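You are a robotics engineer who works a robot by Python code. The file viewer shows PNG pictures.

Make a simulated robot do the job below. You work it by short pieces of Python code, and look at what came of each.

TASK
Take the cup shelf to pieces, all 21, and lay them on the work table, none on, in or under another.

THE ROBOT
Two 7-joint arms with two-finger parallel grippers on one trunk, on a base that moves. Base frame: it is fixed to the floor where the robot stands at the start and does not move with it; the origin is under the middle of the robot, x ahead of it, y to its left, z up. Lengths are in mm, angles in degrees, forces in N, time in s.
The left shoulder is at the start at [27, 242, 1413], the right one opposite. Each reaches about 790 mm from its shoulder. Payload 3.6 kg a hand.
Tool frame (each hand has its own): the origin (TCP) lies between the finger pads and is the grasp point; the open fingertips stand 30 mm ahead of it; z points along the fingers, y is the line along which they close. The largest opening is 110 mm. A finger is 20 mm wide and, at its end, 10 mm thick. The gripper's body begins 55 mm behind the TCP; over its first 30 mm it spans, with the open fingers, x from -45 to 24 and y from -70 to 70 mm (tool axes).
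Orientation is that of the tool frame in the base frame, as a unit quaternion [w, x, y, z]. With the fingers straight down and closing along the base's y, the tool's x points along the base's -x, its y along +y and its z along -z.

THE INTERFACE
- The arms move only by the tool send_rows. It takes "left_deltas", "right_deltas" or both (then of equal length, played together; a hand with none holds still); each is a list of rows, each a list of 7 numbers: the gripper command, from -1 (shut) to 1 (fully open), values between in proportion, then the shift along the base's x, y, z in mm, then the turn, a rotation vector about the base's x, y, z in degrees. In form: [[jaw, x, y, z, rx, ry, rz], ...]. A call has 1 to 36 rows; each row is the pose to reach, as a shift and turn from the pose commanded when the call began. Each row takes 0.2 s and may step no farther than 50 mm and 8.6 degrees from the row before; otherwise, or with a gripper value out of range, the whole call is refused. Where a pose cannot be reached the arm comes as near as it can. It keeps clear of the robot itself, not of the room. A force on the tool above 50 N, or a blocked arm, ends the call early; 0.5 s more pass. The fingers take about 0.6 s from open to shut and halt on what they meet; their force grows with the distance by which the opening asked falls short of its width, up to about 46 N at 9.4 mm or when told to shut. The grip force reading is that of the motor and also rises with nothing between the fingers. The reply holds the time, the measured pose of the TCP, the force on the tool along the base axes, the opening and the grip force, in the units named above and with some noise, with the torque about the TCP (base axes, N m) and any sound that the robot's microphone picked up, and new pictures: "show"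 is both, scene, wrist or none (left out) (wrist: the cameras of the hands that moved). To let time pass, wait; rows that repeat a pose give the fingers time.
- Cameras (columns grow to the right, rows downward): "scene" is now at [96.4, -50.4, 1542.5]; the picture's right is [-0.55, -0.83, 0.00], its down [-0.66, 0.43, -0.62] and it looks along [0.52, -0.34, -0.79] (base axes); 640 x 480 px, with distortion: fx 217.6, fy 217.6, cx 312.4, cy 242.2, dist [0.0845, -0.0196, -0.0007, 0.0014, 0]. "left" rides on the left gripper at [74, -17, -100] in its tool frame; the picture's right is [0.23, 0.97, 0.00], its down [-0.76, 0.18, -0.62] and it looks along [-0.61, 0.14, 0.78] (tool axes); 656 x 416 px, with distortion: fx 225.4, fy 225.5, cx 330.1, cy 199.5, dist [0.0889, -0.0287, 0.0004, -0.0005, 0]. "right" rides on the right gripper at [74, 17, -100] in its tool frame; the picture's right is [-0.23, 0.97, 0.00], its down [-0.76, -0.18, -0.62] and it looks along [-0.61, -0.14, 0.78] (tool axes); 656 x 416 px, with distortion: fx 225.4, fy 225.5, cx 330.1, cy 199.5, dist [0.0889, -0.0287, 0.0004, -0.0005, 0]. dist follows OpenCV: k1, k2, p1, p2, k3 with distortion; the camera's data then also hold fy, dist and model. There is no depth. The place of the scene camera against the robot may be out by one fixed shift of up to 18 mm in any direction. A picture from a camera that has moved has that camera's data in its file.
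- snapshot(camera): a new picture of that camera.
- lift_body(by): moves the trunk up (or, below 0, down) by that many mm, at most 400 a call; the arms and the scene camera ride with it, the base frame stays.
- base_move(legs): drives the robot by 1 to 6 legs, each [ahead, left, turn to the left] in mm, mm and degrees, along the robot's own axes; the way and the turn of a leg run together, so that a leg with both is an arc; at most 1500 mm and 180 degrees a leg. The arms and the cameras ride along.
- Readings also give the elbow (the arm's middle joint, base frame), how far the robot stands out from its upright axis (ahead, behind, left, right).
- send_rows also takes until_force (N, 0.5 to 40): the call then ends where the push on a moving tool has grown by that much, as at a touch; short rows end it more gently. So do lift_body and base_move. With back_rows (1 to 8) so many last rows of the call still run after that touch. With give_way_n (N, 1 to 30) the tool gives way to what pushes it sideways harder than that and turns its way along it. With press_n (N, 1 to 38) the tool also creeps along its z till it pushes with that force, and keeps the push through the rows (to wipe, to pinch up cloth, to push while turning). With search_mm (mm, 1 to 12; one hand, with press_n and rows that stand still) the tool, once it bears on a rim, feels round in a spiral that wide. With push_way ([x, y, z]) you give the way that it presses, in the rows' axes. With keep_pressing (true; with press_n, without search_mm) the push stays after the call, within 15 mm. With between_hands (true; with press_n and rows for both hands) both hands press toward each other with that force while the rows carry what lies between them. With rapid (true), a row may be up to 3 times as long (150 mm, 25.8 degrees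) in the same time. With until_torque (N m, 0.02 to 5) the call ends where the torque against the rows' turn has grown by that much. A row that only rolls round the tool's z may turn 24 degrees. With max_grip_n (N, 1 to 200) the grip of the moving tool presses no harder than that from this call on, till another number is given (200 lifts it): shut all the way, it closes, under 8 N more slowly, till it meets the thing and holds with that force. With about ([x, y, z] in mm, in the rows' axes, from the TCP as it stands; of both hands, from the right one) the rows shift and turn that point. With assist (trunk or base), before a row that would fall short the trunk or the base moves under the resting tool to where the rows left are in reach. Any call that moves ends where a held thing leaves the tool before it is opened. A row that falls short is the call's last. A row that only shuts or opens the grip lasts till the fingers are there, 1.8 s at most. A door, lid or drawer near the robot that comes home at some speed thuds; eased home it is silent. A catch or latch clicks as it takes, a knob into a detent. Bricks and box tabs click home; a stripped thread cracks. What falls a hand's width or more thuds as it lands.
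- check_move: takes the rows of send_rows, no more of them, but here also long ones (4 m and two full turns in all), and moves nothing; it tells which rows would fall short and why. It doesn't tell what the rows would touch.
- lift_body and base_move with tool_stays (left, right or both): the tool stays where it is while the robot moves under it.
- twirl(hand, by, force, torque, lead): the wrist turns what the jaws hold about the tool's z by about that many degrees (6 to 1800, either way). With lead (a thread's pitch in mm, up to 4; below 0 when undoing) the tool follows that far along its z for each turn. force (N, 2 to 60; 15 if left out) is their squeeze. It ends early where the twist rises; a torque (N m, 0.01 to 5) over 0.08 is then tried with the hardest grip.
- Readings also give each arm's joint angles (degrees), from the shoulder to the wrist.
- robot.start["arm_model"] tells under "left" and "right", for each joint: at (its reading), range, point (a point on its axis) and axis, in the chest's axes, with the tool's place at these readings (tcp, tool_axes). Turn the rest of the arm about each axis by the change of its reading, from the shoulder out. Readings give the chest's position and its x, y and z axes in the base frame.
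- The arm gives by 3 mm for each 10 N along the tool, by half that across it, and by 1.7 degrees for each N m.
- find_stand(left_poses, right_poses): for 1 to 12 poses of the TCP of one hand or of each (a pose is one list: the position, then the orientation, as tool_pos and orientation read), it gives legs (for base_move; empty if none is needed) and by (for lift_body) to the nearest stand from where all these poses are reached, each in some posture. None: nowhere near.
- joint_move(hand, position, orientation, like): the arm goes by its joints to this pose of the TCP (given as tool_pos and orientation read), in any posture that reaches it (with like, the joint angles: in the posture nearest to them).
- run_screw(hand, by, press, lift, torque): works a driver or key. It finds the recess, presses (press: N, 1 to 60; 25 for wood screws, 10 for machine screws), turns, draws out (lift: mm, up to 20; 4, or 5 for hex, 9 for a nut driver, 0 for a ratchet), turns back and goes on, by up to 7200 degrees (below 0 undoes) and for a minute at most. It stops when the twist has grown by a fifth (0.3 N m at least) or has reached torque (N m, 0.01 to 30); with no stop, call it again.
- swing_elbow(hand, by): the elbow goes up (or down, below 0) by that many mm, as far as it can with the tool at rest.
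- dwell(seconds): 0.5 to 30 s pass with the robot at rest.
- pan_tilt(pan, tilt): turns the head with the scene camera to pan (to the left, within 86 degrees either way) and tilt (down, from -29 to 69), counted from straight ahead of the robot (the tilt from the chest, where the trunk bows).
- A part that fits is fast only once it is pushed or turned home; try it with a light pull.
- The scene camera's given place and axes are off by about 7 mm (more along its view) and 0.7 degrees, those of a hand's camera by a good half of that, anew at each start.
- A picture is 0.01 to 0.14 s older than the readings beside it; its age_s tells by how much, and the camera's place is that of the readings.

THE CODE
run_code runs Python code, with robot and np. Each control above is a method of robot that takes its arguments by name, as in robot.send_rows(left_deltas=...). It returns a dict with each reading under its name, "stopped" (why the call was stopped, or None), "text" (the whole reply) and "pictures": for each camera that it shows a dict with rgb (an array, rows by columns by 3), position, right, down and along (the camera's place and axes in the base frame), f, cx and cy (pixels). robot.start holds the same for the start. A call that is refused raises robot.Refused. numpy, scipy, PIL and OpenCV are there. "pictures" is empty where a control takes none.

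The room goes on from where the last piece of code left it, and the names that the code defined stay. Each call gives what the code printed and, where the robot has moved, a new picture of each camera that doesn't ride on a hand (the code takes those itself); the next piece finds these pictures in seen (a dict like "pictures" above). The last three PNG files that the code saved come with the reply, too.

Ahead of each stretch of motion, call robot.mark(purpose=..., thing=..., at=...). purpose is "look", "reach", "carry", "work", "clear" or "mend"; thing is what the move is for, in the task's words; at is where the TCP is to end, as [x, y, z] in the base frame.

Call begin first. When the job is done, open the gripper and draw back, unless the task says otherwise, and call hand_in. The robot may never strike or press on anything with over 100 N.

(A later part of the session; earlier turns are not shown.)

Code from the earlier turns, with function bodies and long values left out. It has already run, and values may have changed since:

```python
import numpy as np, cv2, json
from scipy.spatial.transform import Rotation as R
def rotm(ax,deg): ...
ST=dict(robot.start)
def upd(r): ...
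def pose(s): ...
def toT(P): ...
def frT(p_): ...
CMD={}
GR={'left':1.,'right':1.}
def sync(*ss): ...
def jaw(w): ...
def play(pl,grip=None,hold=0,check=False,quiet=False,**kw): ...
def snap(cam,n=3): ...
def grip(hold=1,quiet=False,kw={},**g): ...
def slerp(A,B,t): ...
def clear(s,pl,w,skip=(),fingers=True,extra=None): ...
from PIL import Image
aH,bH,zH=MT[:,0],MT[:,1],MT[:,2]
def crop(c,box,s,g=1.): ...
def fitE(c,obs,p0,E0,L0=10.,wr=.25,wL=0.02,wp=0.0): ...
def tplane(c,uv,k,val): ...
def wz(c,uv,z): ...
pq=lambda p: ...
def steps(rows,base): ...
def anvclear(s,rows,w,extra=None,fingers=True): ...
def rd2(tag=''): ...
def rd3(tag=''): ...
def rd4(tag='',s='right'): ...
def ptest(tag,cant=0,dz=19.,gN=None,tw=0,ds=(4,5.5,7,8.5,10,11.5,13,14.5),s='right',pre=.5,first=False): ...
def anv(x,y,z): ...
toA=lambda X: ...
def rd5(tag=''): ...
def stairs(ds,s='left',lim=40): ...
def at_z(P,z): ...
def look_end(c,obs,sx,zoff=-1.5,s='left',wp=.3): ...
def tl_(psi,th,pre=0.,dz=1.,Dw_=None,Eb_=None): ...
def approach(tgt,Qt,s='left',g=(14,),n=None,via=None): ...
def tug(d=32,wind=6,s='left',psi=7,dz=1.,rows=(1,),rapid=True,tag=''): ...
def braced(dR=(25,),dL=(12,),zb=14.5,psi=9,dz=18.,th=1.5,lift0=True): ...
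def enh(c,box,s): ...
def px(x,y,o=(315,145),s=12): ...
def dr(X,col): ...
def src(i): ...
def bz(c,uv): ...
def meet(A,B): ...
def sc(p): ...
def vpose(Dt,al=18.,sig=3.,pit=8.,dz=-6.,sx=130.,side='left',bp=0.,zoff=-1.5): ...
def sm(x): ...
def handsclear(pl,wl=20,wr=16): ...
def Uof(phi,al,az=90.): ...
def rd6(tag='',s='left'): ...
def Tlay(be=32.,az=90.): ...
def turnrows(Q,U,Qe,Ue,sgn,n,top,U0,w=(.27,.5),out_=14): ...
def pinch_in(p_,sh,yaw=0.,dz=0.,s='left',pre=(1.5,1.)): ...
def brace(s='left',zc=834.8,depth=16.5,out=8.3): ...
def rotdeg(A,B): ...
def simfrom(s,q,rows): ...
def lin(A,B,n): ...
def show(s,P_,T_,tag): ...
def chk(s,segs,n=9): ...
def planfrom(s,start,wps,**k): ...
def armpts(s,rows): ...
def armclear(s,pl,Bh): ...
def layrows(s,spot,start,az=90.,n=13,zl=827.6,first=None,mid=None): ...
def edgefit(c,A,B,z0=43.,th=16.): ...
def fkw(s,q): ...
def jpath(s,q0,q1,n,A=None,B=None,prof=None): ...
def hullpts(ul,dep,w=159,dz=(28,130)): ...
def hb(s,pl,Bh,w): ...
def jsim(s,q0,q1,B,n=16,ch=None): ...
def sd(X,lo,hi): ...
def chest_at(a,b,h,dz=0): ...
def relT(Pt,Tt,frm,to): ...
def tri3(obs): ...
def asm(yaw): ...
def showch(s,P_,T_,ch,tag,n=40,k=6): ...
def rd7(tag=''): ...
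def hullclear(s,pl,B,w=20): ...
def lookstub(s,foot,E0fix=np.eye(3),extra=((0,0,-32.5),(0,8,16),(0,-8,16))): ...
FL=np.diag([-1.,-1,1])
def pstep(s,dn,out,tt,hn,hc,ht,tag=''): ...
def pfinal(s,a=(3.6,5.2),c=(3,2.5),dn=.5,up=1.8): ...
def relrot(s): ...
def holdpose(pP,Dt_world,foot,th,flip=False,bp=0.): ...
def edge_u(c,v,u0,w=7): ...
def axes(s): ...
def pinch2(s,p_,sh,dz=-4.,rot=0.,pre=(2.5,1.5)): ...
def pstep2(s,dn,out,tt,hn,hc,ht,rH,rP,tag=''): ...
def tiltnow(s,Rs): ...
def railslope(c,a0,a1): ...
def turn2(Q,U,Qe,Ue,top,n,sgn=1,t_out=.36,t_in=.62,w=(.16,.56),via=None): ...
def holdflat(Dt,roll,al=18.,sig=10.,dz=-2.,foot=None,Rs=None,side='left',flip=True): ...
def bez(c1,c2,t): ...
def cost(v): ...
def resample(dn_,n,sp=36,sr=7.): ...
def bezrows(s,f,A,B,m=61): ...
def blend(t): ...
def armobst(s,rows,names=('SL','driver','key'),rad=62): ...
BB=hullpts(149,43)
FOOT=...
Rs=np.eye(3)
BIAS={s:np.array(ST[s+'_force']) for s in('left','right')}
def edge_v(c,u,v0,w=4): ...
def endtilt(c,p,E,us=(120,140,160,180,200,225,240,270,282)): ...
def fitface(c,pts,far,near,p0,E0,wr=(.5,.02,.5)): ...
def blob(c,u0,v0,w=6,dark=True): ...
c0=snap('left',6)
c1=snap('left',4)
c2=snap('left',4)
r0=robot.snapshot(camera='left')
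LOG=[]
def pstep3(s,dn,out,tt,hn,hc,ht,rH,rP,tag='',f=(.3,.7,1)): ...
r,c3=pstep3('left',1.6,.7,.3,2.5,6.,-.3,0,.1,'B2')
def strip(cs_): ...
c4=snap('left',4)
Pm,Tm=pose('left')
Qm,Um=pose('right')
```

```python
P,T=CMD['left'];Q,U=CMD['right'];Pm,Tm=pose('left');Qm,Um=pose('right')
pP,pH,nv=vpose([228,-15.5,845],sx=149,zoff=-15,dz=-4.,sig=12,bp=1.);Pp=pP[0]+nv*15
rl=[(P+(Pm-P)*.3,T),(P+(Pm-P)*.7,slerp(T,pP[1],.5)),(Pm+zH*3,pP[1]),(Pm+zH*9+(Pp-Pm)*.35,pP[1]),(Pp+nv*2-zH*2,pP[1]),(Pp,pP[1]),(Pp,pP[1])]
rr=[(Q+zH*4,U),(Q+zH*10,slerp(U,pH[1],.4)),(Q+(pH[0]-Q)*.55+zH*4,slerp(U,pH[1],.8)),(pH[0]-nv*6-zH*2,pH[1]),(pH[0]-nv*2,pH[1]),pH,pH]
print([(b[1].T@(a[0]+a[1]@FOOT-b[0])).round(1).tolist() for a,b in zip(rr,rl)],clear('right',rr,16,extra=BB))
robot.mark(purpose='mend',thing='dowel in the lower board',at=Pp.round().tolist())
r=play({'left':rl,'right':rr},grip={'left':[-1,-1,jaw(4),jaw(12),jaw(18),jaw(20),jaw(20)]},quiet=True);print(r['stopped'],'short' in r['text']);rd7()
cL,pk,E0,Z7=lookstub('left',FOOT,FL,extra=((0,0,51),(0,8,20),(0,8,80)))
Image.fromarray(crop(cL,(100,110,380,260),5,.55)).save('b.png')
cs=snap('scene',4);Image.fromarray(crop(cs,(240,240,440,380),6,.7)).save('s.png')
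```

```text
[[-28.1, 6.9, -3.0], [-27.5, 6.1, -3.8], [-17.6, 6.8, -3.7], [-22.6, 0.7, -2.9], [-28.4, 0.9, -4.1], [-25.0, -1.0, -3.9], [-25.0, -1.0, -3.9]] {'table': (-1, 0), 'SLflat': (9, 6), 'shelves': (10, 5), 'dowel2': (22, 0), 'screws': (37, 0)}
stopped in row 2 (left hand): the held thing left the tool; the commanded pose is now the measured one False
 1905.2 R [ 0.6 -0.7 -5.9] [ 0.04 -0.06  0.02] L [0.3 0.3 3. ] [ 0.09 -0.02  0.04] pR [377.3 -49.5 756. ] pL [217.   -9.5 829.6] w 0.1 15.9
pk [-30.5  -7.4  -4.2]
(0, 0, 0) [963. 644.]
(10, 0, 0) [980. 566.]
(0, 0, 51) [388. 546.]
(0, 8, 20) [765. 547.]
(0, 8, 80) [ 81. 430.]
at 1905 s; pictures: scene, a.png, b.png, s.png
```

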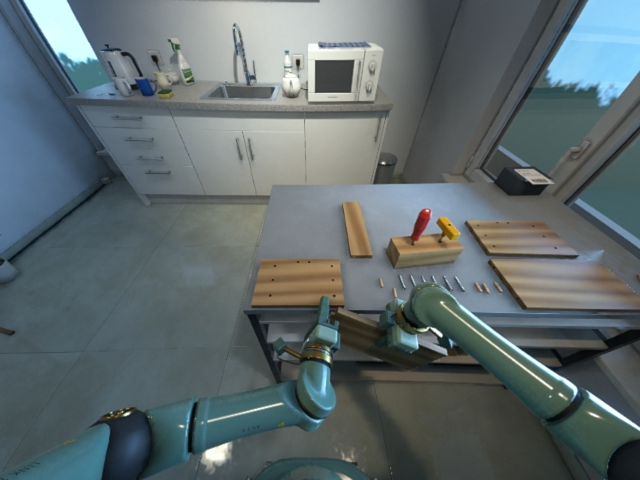

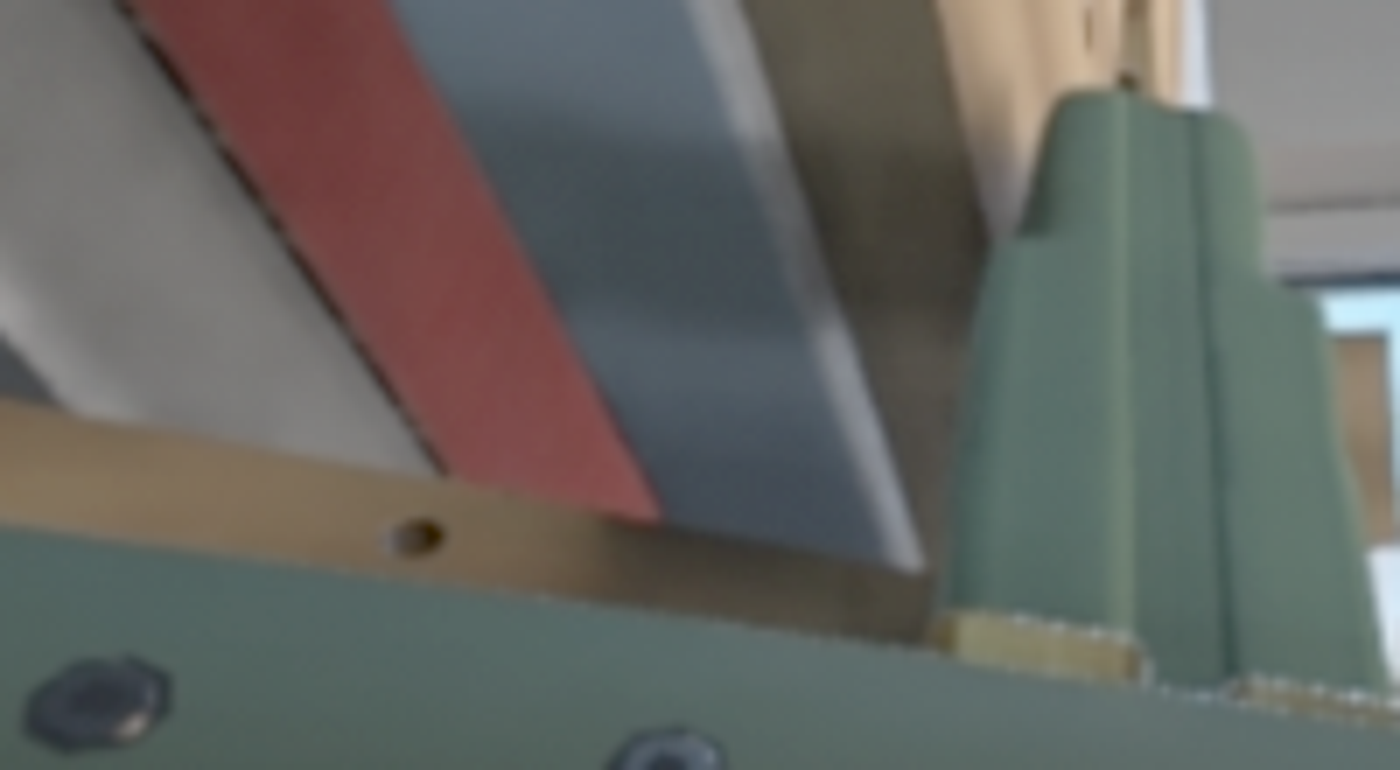

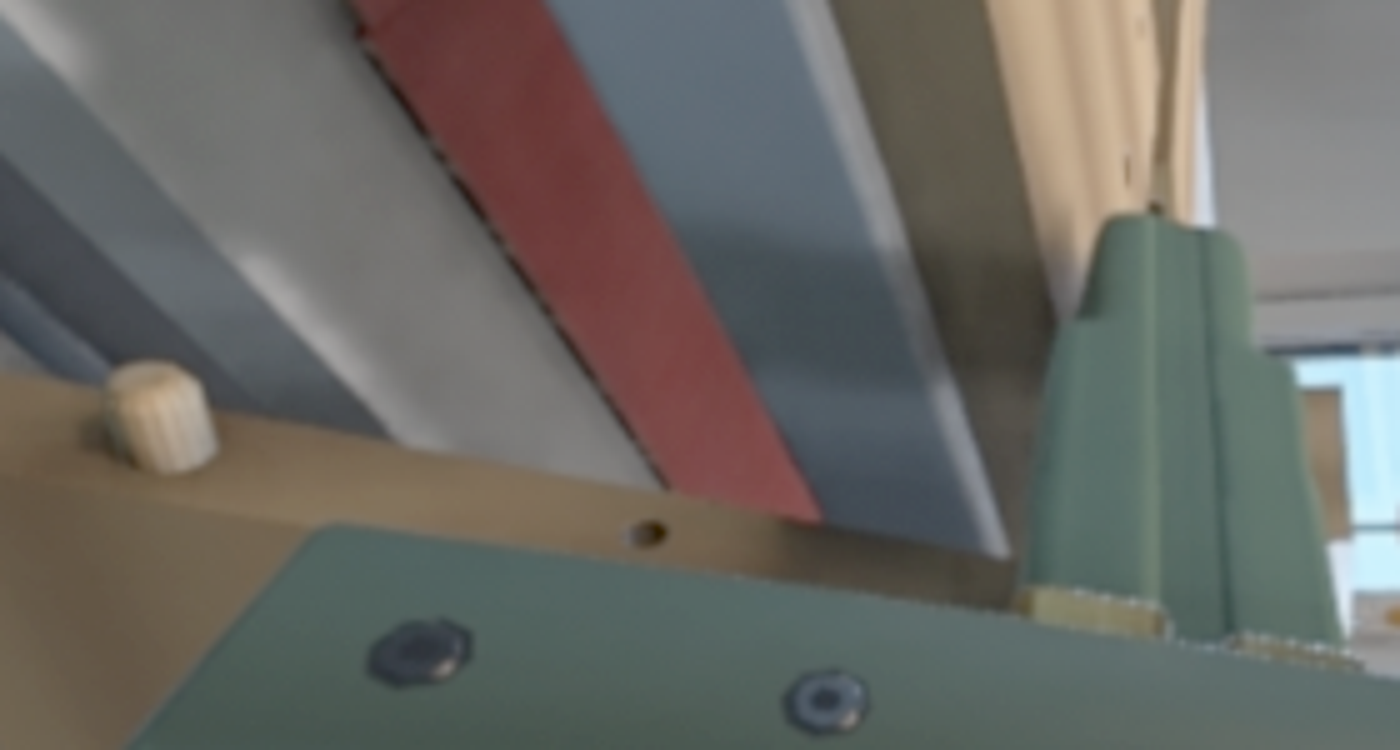

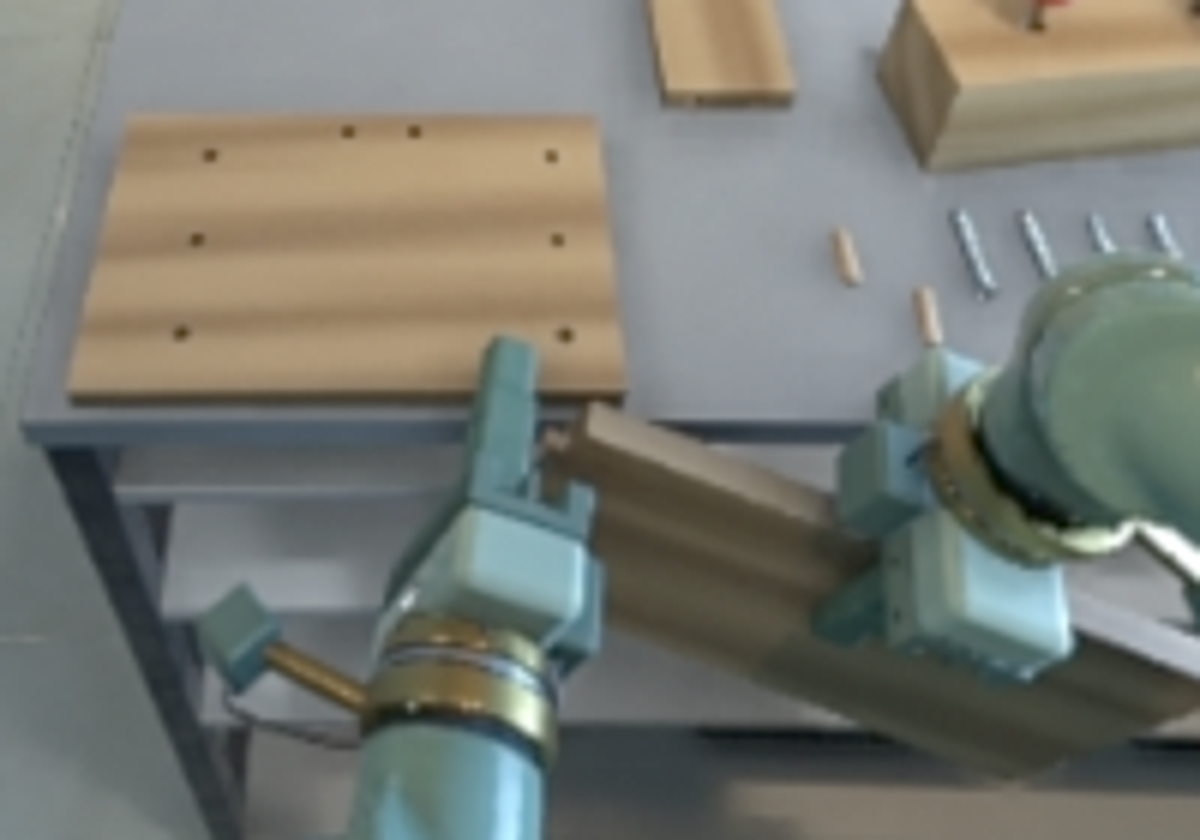

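```python
sync();GR['left']=-1;P,T=CMD['left'];Q,U=CMD['right']
pP,pH,nv=vpose([226,-15.5,844],sx=149,zoff=-17,dz=-5.,sig=12,bp=1.5);Pp=pP[0]+nv*15
f=(.12,.4,.72,.93,1,1)
rl=[(P+(Pp-P)*t+zH*3*np.sin(np.pi*t),slerp(T,pP[1],t)) for t in f];rr=[(Q+(pH[0]-Q)*t+zH*3*np.sin(np.pi*t),slerp(U,pH[1],t)) for t in f]
print([(b[1].T@(a[0]+a[1]@FOOT-b[0])).round(1).tolist() for a,b in zip(rr,rl)],clear('right',rr[1:],16,extra=BB))
robot.mark(purpose='mend',thing='dowel in the lower board',at=Pp.round().tolist())
r=play({'left':rl,'right':rr},grip={'left':[jaw(0),jaw(4),jaw(12),jaw(18),jaw(20),jaw(20)]},quiet=True);print(r['stopped'],'short' in r['text']);rd7()
cL,pk,E0,Z7=lookstub('left',FOOT,FL,extra=((0,0,51),(0,8,20),(0,8,80)))
Image.fromarray(crop(cL,(100,110,380,260),5,.55)).save('b.png')
```

```text
[[-29.8, -6.8, -4.2], [-28.3, -5.6, -4.3], [-26.5, -4.2, -4.5], [-25.4, -3.3, -4.6], [-25.0, -3.0, -4.7], [-25.0, -3.0, -4.7]] {'table': (5, 2), 'SLflat': (9, 2), 'shelves': (12, 4), 'dowel2': (27, 0)}
None False
 1907.5 R [-1.4  0.2 -5.4] [-0.04 -0.05  0.  ] L [-0.6 -0.2  0. ] [0.   0.   0.01] pR [359.6 -43.5 780.8] pL [201.8  -7.1 848.9] w 20.0 15.9
pk [-26.   -1.4  -1.9]
(0, 0, 0) [1033.  623.]
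(10, 0, 0) [1053.  545.]
(0, 0, 51) [473. 490.]
(0, 8, 20) [841. 513.]
(0, 8, 80) [190. 358.]
at 1908 s; pictures: scene, a.png, b.png
```

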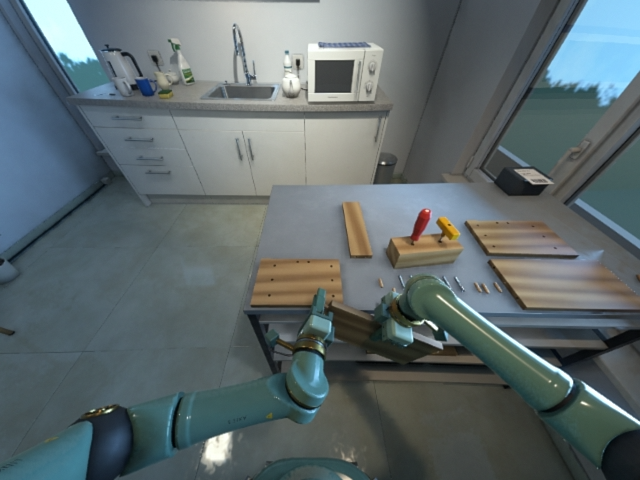

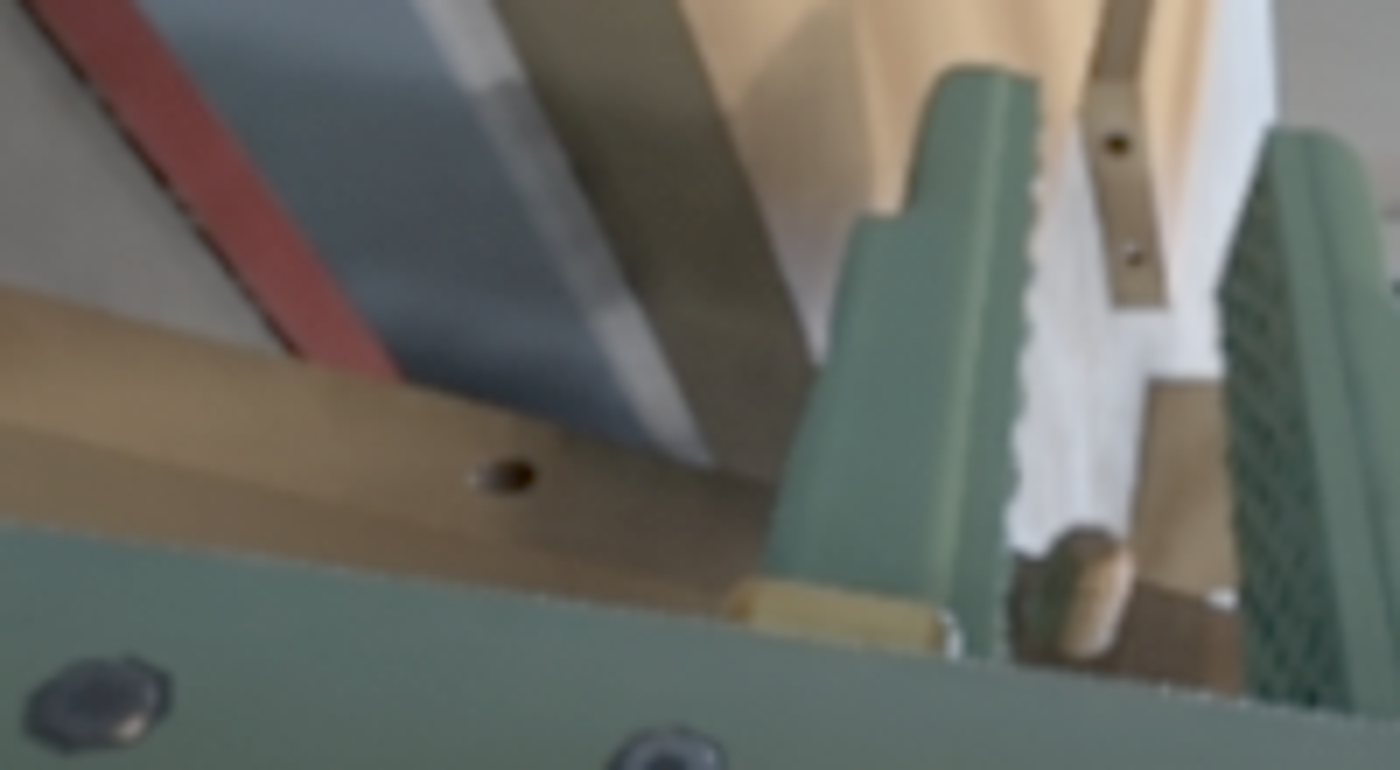

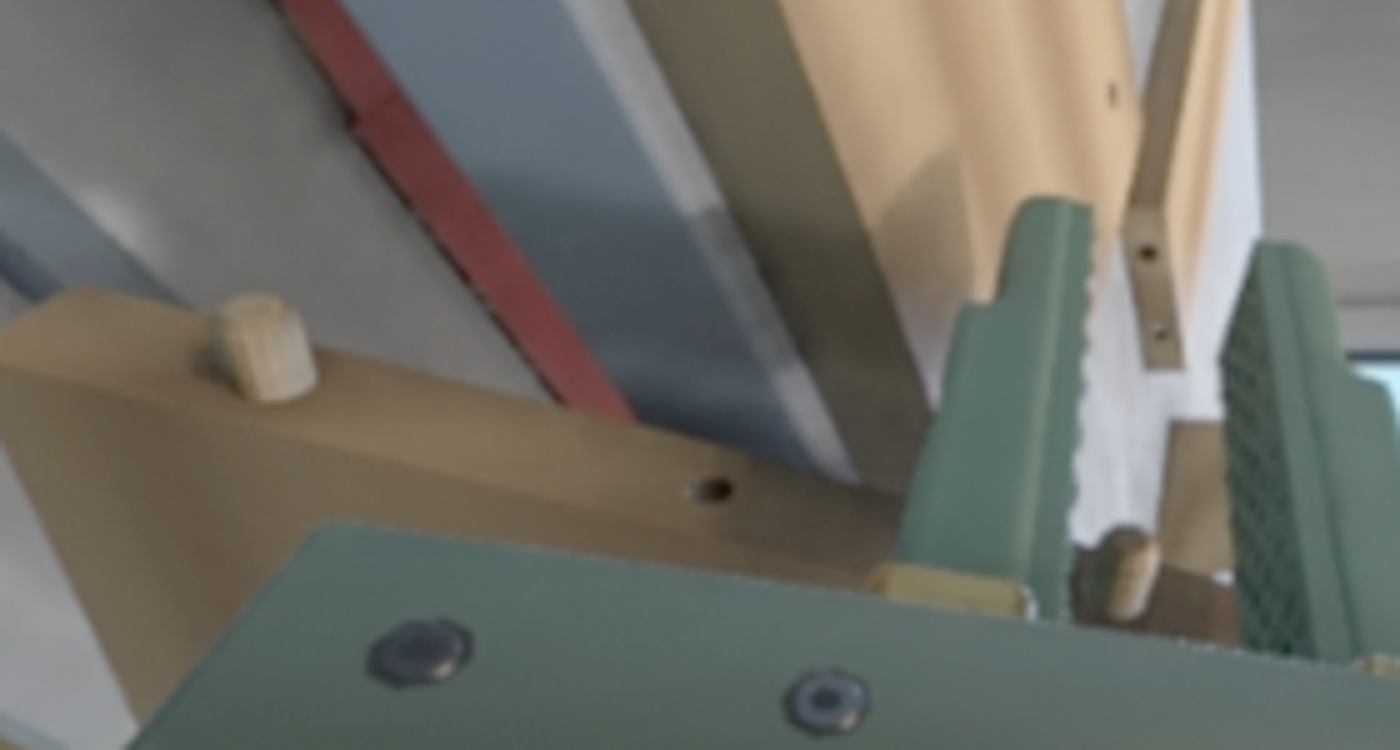

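```python
obs=[(('tip',0,0,0),Z7(1092,545)),([0,0,0],Z7(1070,625)),([0,0,51],Z7(507,477))]
Rs=rotm([0,1,0],1.0)
print(np.degrees((Tm:=pose('left')[1]).T@pose('right')[1]@Rs@FL[:,0])[1:])
p_,E_,L_=fitE(cL,obs,pk+[0,3,0],E0,L0=10.5,wL=.3,wp=.15,wr=.3)
Pm,Tm=cL['tool'];print('foot',toT(Pm+Tm@p_).round(1),'panel edge',[wz(cL,Z7(*q),817).round(1).tolist() for q in[(680,2),(815,375)]]);tiltnow('left',Rs)
BIAS={'left':np.array(ST['left_force'])*.5,'right':np.array([0,0,-5.5])}
robot.mark(purpose='reach',thing='dowel in the lower board',at=(CMD['left'][0]-nv*14).round().tolist())
r=pinch2('left',p_-[0,.8,0],-zH*2-aH*1,dz=-5.,rot=-.8,pre=(2.5,1.7));tiltnow('left',Rs);c0=snap('left',4)
if r and 5.4<ST['left_gripper_width']<6.8:
    robot.mark(purpose='work',thing='dowel in the lower board',at=(CMD['left'][0]-zH*12).round().tolist())
    r=brace('left',zc=833.8,depth=13.2,out=6.8);tiltnow('left',Rs)
c1=snap('left',4);strip((c0,c1));print(blob(c0,241,190,7),blob(c1,241,190,7))
```

```text
[-1.14  0.16]
p [-24.1   1.7  -3.2] rot [-0.7  0.2  0.9] L 10.1 res [ 0.1  0.  -0.2 -0.1  0.1  0.1]
foot [224.3 -14.9 843.5] panel edge [[173.4, 7.9, 817.0], [213.9, 5.8, 817.0]]
   tilt c -1.1 t 0.2
shut t 1909.3 |P| 4.0 |H| 6.6 P(n,c,t) [ 3.7 -0.4 -0. ] Ptab [-3.9  0.6  0.8] H(n,c,t) [-2.8  0.5  0.4] MH [ 0.03 -0.04  0.1 ] MP [-0.02  0.01  0.01] p [217.   -6.5 842.3] sep 159.0 w 5.9 15.9
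   tilt c -2.2 t 0.3
None False gap 8.5 Fn 3.3 Hc 0.5
press t 1910.7 |P| 31.6 |H| 3.6 P(n,c,t) [ 7.5 30.1 -6.3] Ptab [ 1.6 -2.6 31.5] H(n,c,t) [ 1.7  1.6 -0.8] MH [-0.05  0.06  0.11] MP [-0.83  0.32 -0.16] p [215.7  -6.5 833.2] sep 160.9 w 6.0 15.9
   tilt c -1.6 t 0.9
(np.float64(242.43), np.float64(189.7)) (np.float64(242.33), np.float64(189.91))
at 1911 s; pictures: scene, a.png
```

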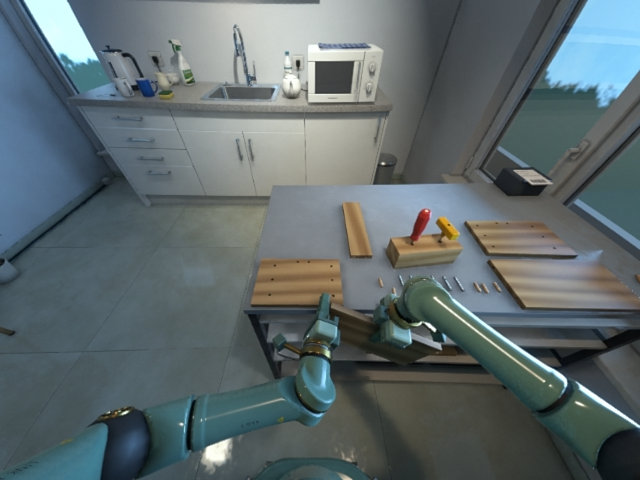

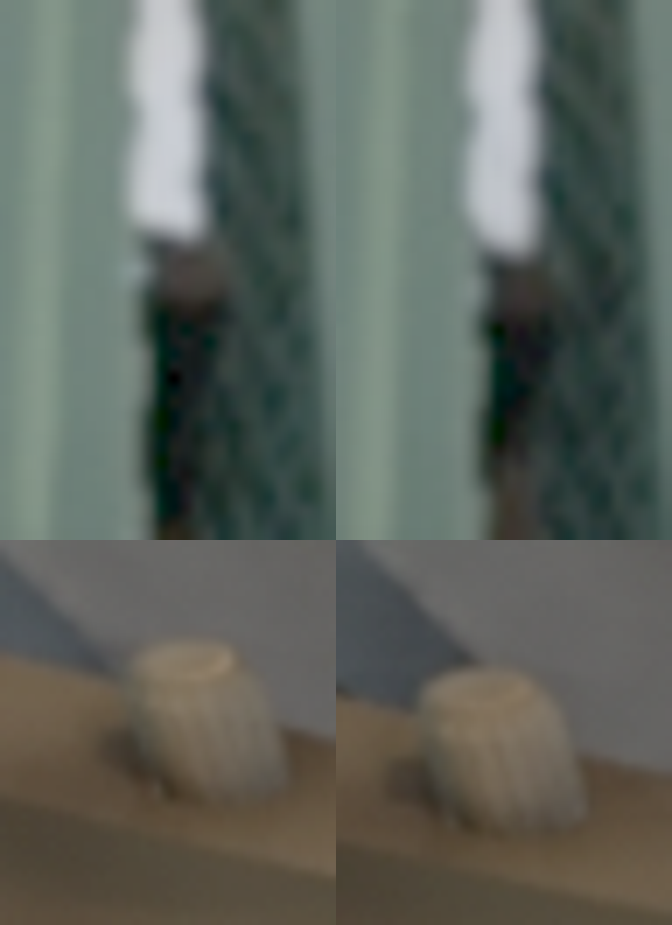

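```python
Rs=rotm([0,1,0],-.9)
def tipv(c,u0=333,v0=185,v1=222):
    im=c['rgb'].astype(float).sum(2)[v0:v1,u0-1:u0+2].mean(1);g=-np.diff(im);i=g.argmax();lo,hi=max(0,i-2),min(len(g),i+3);w=np.clip(g[lo:hi],0,None)
    return round(v0+.5+(w*np.arange(lo,hi)).sum()/w.sum(),2)
def dw(s,t=1.):
    o='right' if s=='left' else 'left';r=upd(robot.dwell(seconds=t));B=np.stack(axes(s)[:3],1);c=snap(s,5)
    print('dwell',ST['clock'],'P',(np.array(ST[s+'_mean force'])@B).round(1),'H',((np.array(ST[o+'_mean force'])-BIAS[o])@B).round(1),'now',((np.array(ST[o+'_force'])-BIAS[o])@B).round(1),'w',ST[s+'_gripper_width'],ST[s+'_grasp_force']);return c
c2=dw('left',1.0);print([tipv(c) for c in(c0,c1,c2)],[blob(c,241,198,7) for c in(c0,c1,c2)]);tiltnow('left',Rs)
Image.fromarray(np.hstack([crop(c,(312,170,352,235),11,.45) for c in(c0,c1,c2)])).save('a.png')
```

```text
dwell 1911.7 P [ 9.8 29.  -5.5] H [ 1.6 -0.4  0.3] now [-0.4  0.4  0.3] w 6.0 45.7
[np.float64(198.95), np.float64(200.21), np.float64(205.17)] [(np.float64(241.21), np.float64(193.5)), (np.float64(239.31), np.float64(195.29)), (np.float64(239.69), np.float64(198.99))]
   tilt c -0.1 t 0.7
at 1912 s; pictures: scene, a.png
```

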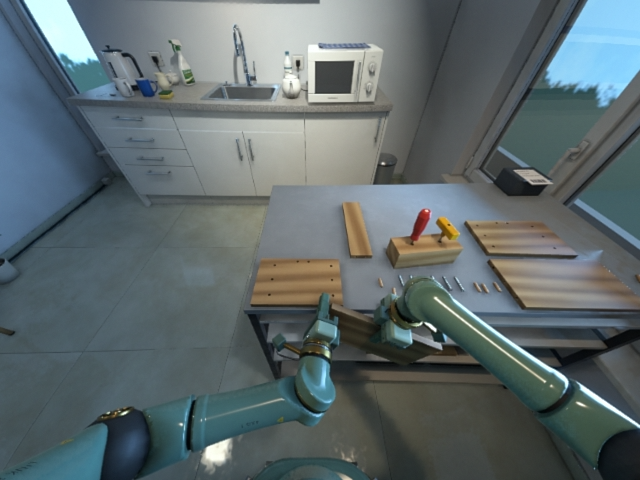

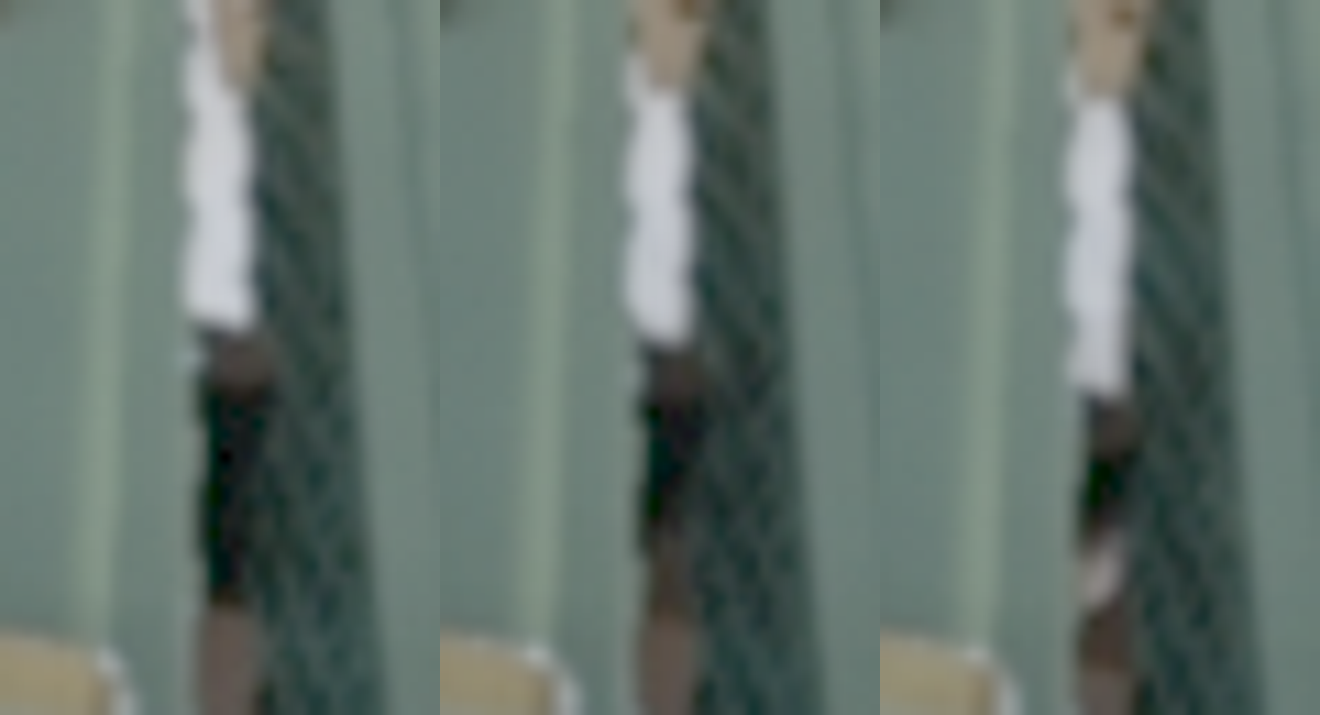

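```python
def kin(s='left'):
    o='right' if s=='left' else 'left';Pm,Tm=pose(s);Qm,Um=pose(o);B=np.stack(axes(s)[:3],1)
    print('   pk',(Tm.T@(Qm+Um@FOOT-Pm)).round(1),'p',toT(Pm).round(1),'q',toT(Qm).round(1),'deflP',((Pm-CMD[s][0])@B).round(1),(np.degrees(R.from_matrix(Tm@CMD[s][1].T).as_rotvec())@B).round(1),'deflH',((Qm-CMD[o][0])@B).round(1),(np.degrees(R.from_matrix(Um@CMD[o][1].T).as_rotvec())@B).round(1))
FOOT=np.array([-149.,0,-16.5]);kin();rd6()
c3=dw('left',.5);kin();rd6();print(tipv(c3),blob(c3,240,201,7))
Image.fromarray(np.hstack([crop(c,(312,170,352,235),11,.45) for c in(c1,c2,c3)])).save('a.png')
Image.fromarray(crop(c3,(100,60,420,260),4,.6)).save('b.png')
cs=snap('scene',6);Image.fromarray(crop(cs,(290,280,380,350),12,.7)).save('s.png')
```

```text
pk [-12.    1.3  -8.6] p [215.2  -7.5 833.9] q [360.4 -46.4 773.3] deflP [ 1.  11.1 -2.6] [-1.9  0.9 -0.2] deflH [ 0.3  0.2 -1.9] [-0.1  0.1 -0.4]
 t 1911.7 |P| 30.6 |H| 5.3 P(n,c,t) [10.8 28.2 -4.9] Ptab [-1.9 -0.7 30.5] H(n,c,t) [-0.4  0.4  0.3] MH [ 0.03  0.06 -0.03] MP [-0.85  0.14 -0.1 ] p [215.2  -7.5 833.9] sep 161.4 w 6.0 15.9
dwell 1912.2 P [10.9 28.9 -5.3] H [-0.4 -1.   0.7] now [-1.2 -1.6  0.7] w 6.0 46.0
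   pk [-11.7   1.5  -8.1] p [215.3  -7.5 833.9] q [360.3 -45.9 773.6] deflP [ 0.9 11.1 -2.6] [-2.   0.8 -0.2] deflH [ 0.5  0.5 -1.5] [-0.1  0.1 -0.4]
 t 1912.2 |P| 31.1 |H| 7.5 P(n,c,t) [10.7 28.1 -7.6] Ptab [-2.3 -3.3 30.8] H(n,c,t) [-1.2 -1.6  0.7] MH [ 0.07 -0.17 -0.2 ] MP [-0.77  0.2  -0.24] p [215.3  -7.5 833.9] sep 161.1 w 6.0 15.9
203.96 (np.float64(238.94), np.float64(199.51))
at 1912 s; pictures: scene, a.png, b.png, s.png
```

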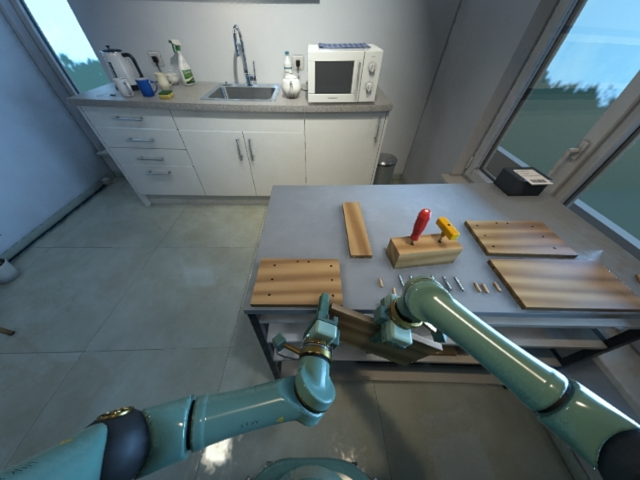

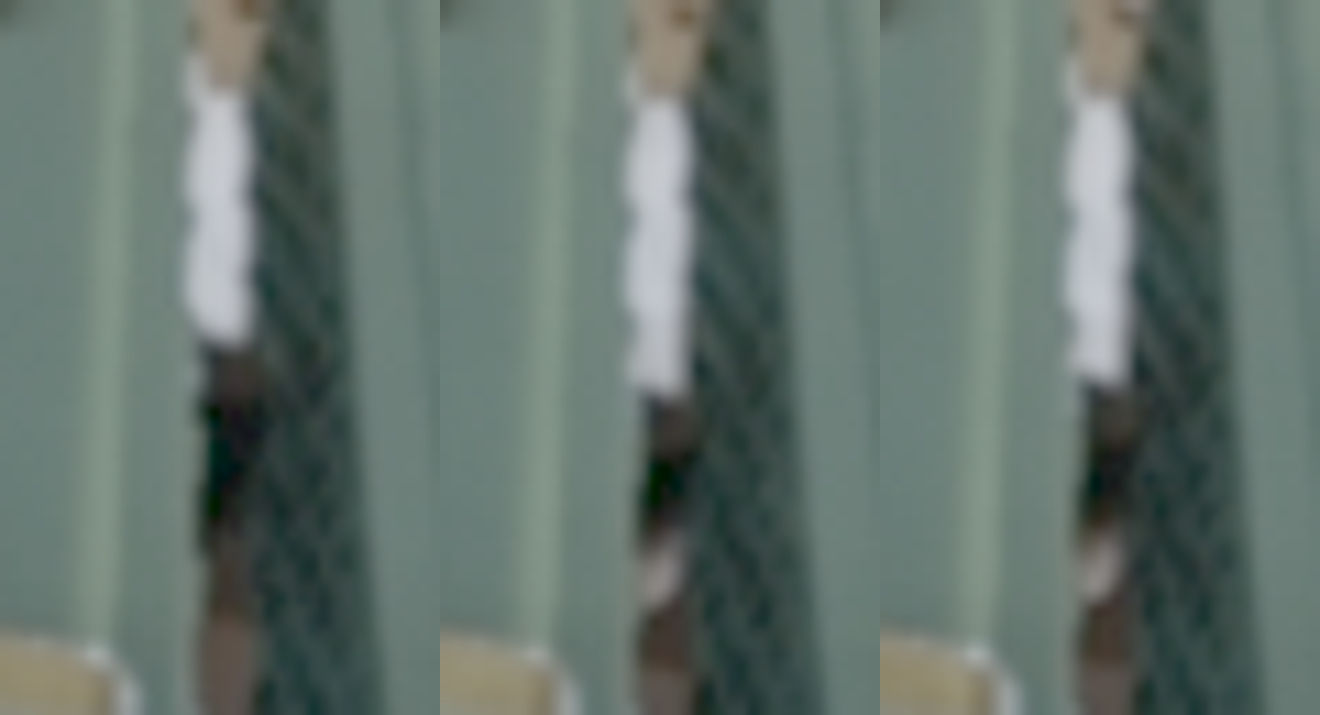

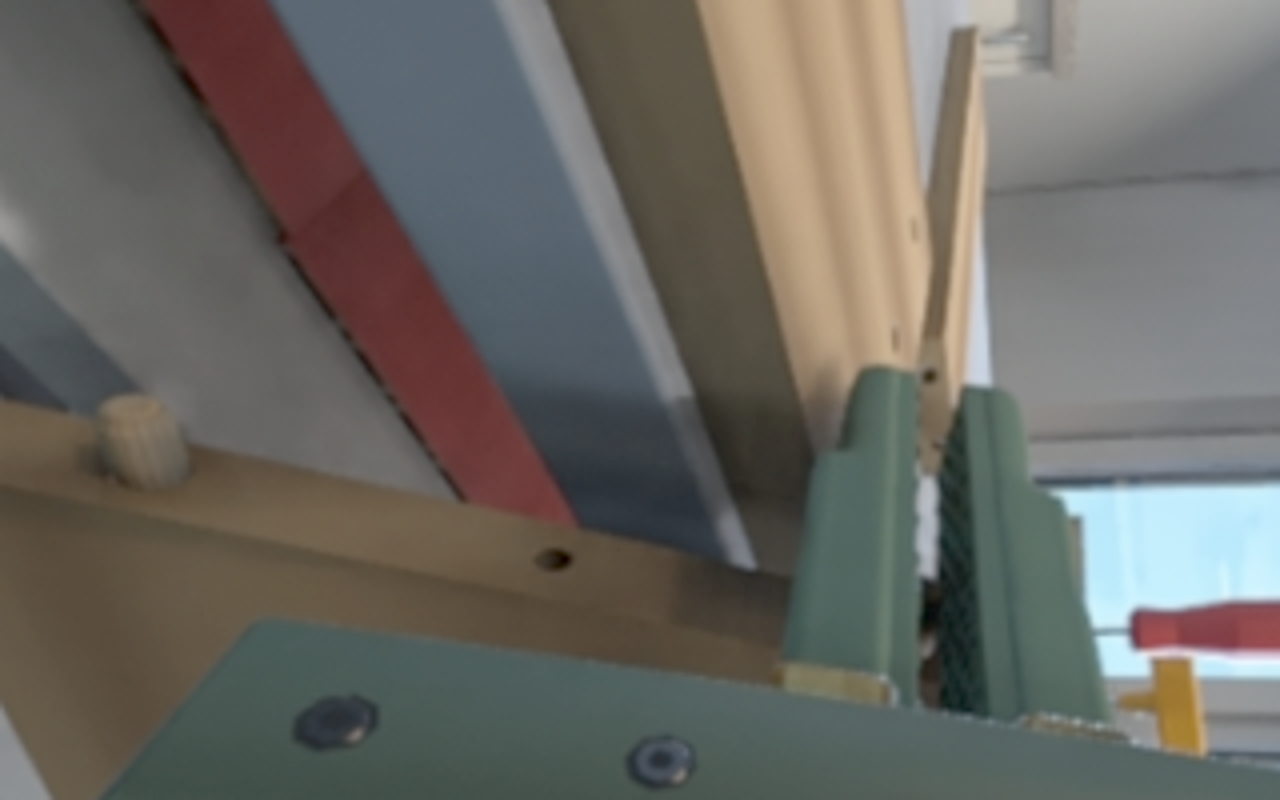

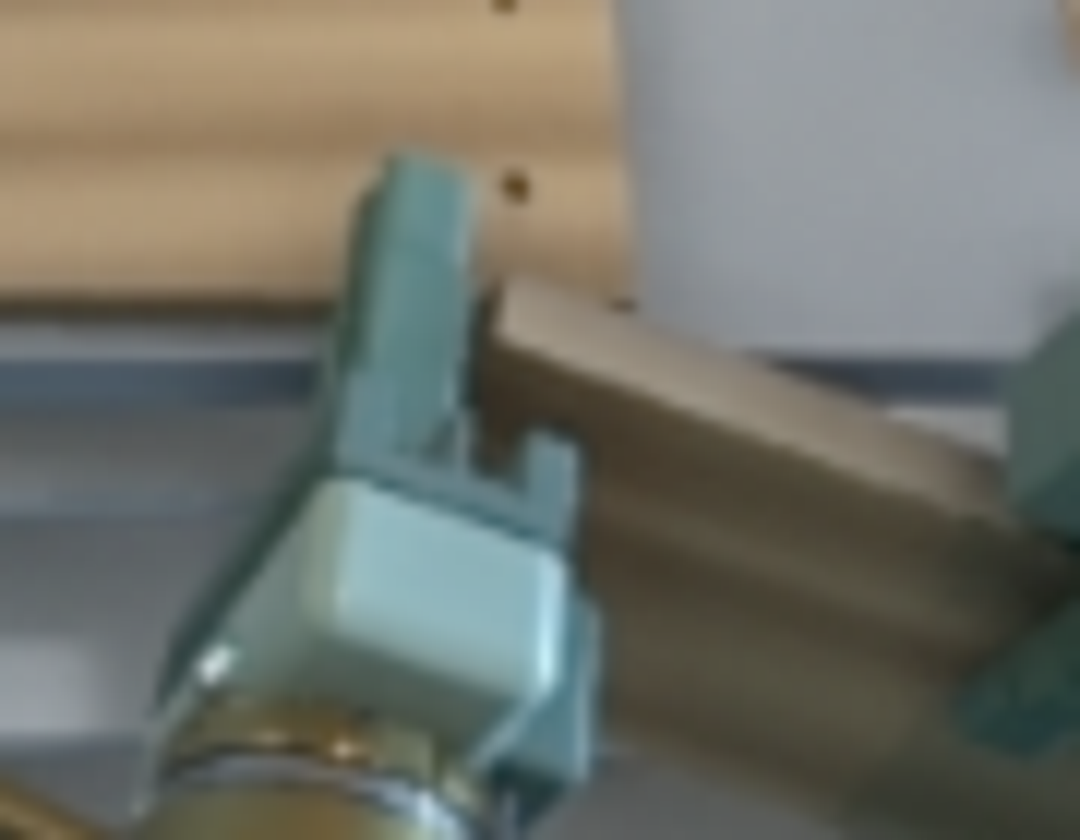

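```python
FOOT=np.array([-149.,0,-15.2]);P,T=CMD['left'];Q,U=CMD['right'];Pm,Tm=pose('left');Qm,Um=pose('right')
Dt=[223,-13.5,844];pP,pH,nv=vpose(Dt,al=17,pit=13,bp=3.,sx=149,zoff=-15.2,dz=-1.5,sig=12)
Uh=pH[1]@Rs.T;Qh=frT(Dt)-Uh@FOOT;Ppin=pP[0]-nv*2.3;Qpin=Qh+nv*1.8
Ta=slerp(T,pP[1],.5);Ua=slerp(U,Uh,.5)
rl=[(P+(Pm-P)*.4,T),(Pm+zH*.5,T),(Pm+zH*5,T),((Pm+zH*7+Ppin+nv*5)/2,Ta),(Ppin+nv*4,pP[1]),(Ppin+nv*1,pP[1]),(Ppin,pP[1])]
rr=[(Q,U),(Q+zH*.5,U),(Q+zH*5,U),((Q+zH*7+Qpin-nv*4)/2,Ua),(Qpin-nv*4,Uh),(Qpin-nv*1,Uh),(Qpin,Uh)]
print([(b[1].T@(a[0]+a[1]@FOOT-b[0])).round(1).tolist() for a,b in zip(rr,rl)],clear('right',rr[3:],16,extra=BB@Rs.T),clear('right',[(Qpin-zH*20-nv*10,Uh)],16),play({'left':rl,'right':rr},check=True))
robot.mark(purpose='mend',thing='dowel in the lower board',at=Ppin.round().tolist())
r=play({'left':rl,'right':rr},grip={'left':[-1,jaw(12),jaw(14),jaw(15),jaw(15),jaw(14),jaw(12)]},quiet=True);print(r['stopped'],'short' in r['text']);rd6('in');kin()
c0=snap('left',6)
if not r['stopped']:
    r=grip(left=-1,quiet=True);rd6('shut');tiltnow('left',Rs);kin();c1=snap('left',4)
Image.fromarray(np.hstack([crop(c,(312,170,352,235),11,.45) for c in(c0,c1)])).save('a.png');print(tipv(c1))
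Image.fromarray(crop(c1,(100,60,420,260),4,.6)).save('b.png')
```

```text
[[-11.9, 7.2, -7.6], [-12.5, 0.6, -6.0], [-12.5, 0.6, -6.0], [-13.7, 0.2, -3.8], [-13.9, -0.0, -1.5], [-7.9, -0.0, -1.5], [-5.9, -0.0, -1.5]] {'table': (5, 3), 'SLflat': (8, 3), 'shelves': (13, 0), 'dowel2': (32, 0)} {'table': (8, 0), 'dowel2': (22, 0), 'shelves': (28, 0), 'screws': (38, 0)} every row is in reach
None False
in t 1914.3 |P| 7.1 |H| 9.8 P(n,c,t) [ 6.7  0.  -1.1] Ptab [-6.7  0.2  2.2] H(n,c,t) [-6.1 -0.5  1.3] MH [-0.02 -0.01 -0.01] MP [-0.04  0.01 -0.06] p [215.   -9.8 843.7] sep 158.1 w 11.9 15.9
   pk [-8.9  0.6 -1.4] p [215.   -9.8 843.7] q [359.1 -42.6 786.2] deflP [ 0.4 -2.3  1.1] [0.4 0.1 0.1] deflH [-2.6 -1.6  0.9] [ 0.2 -0.1 -0.1]
shut t 1915.0 |P| 7.8 |H| 11.2 P(n,c,t) [ 7.2  1.6 -1.4] Ptab [-6.7  0.2  3.9] H(n,c,t) [-7.3 -1.2  1.1] MH [-0.05 -0.09 -0.07] MP [ 0.01 -0.12 -0.13] p [215.4  -9.6 843.9] sep 158.7 w 6.0 15.9
   tilt c -0.6 t 0.6
   pk [-9.4 -1.  -1.8] p [215.4  -9.6 843.9] q [359.8 -43.6 786.1] deflP [ 0.2 -1.9  1.2] [0.5 0.3 0.1] deflH [-3.5 -1.6  0. ] [ 0.3 -0.3 -0.5]
191.24
at 1915 s; pictures: scene, a.png, b.png
```

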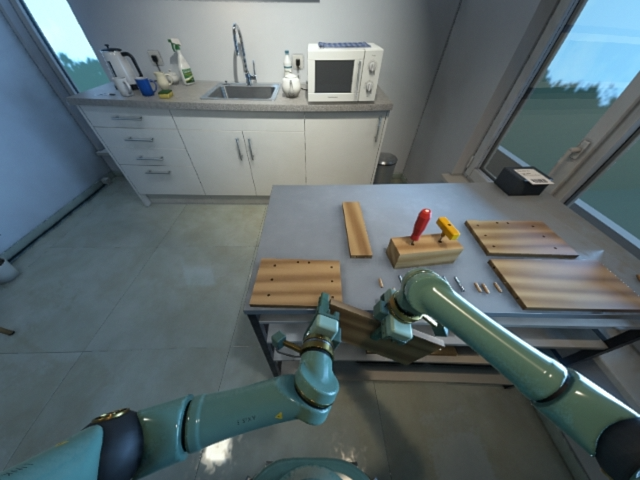

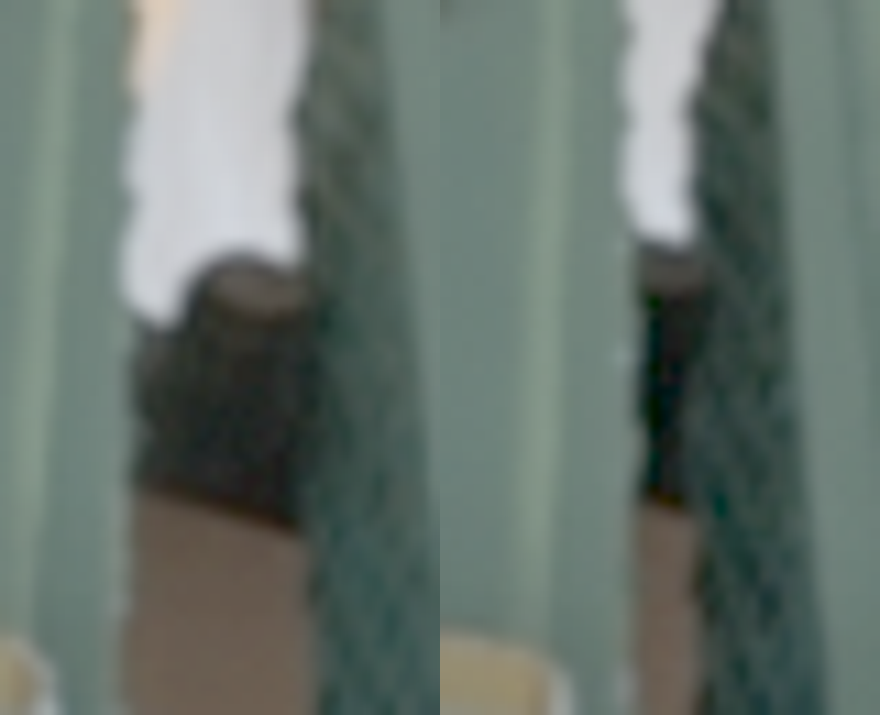

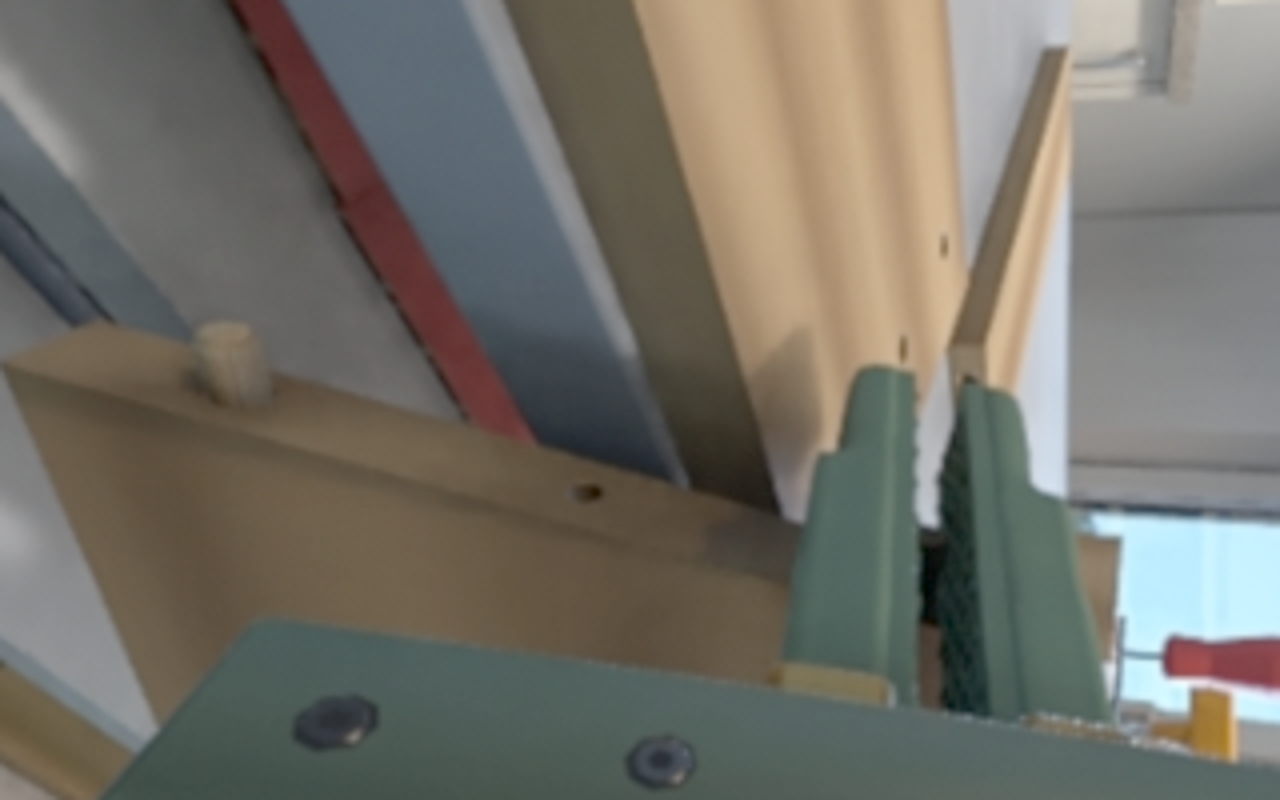

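```python
def brace2(s,zc,depth=13.,out=5.5,hn=1.5,tt=.8):
    o='right' if s=='left' else 'left';P,T=CMD[s];Q,U=CMD[o];n_,c_,t_,e,w=axes(s);gap=pose(s)[0][2]-zc;zq=gap+.8
    rl=[(P-zH*d+e*x-t_*y,T) for d,x,y in[(gap*.45,0,0),(gap,0,0),(gap+depth*.3,out*.2,0),(gap+depth*.7,out*.65,tt*.6),(gap+depth,out,tt)]]
    rr=[(Q-zH*d-n_*x,U) for d,x in[(gap*.45,0),(gap,0),(zq,0),(zq,hn*.5),(zq,hn)]]
    r=play({s:rl,o:rr},quiet=True);print(r['stopped'],'short' in r['text'],'gap %.1f'%gap);rd6('press',s);tiltnow(s,Rs);kin(s);return r
robot.mark(purpose='work',thing='dowel in the lower board',at=(CMD['left'][0]-zH*9).round().tolist())
r=brace2('left',836.3);c2=snap('left',4);print(tipv(c2))
Image.fromarray(np.hstack([crop(c,(312,170,352,235),11,.45) for c in(c1,c2)])).save('a.png')
Image.fromarray(crop(c2,(200,100,400,230),6,.6)).save('b.png')
```

```text
None False gap 7.6
press t 1916.2 |P| 32.9 |H| 9.0 P(n,c,t) [ 6.9 31.  -8.8] Ptab [ 2.2 -2.2 32.8] H(n,c,t) [-1.9 -1.3  4. ] MH [-0.22 -0.37 -0.27] MP [-0.57 -0.01 -0.16] p [213.3 -11.8 836.7] sep 158.7 w 6.1 15.9
   tilt c 0.1 t 1.0
   pk [-9.4 -0.4 -0.5] p [213.3 -11.8 836.7] q [357.8 -45.2 778.9] deflP [ 0.4 11.1 -3.6] [-1.4  0.3 -0.4] deflH [-0.  -1.4 -2.1] [-0.3 -0.7 -0.3]
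190.29
at 1916 s; pictures: scene, a.png, b.png
```

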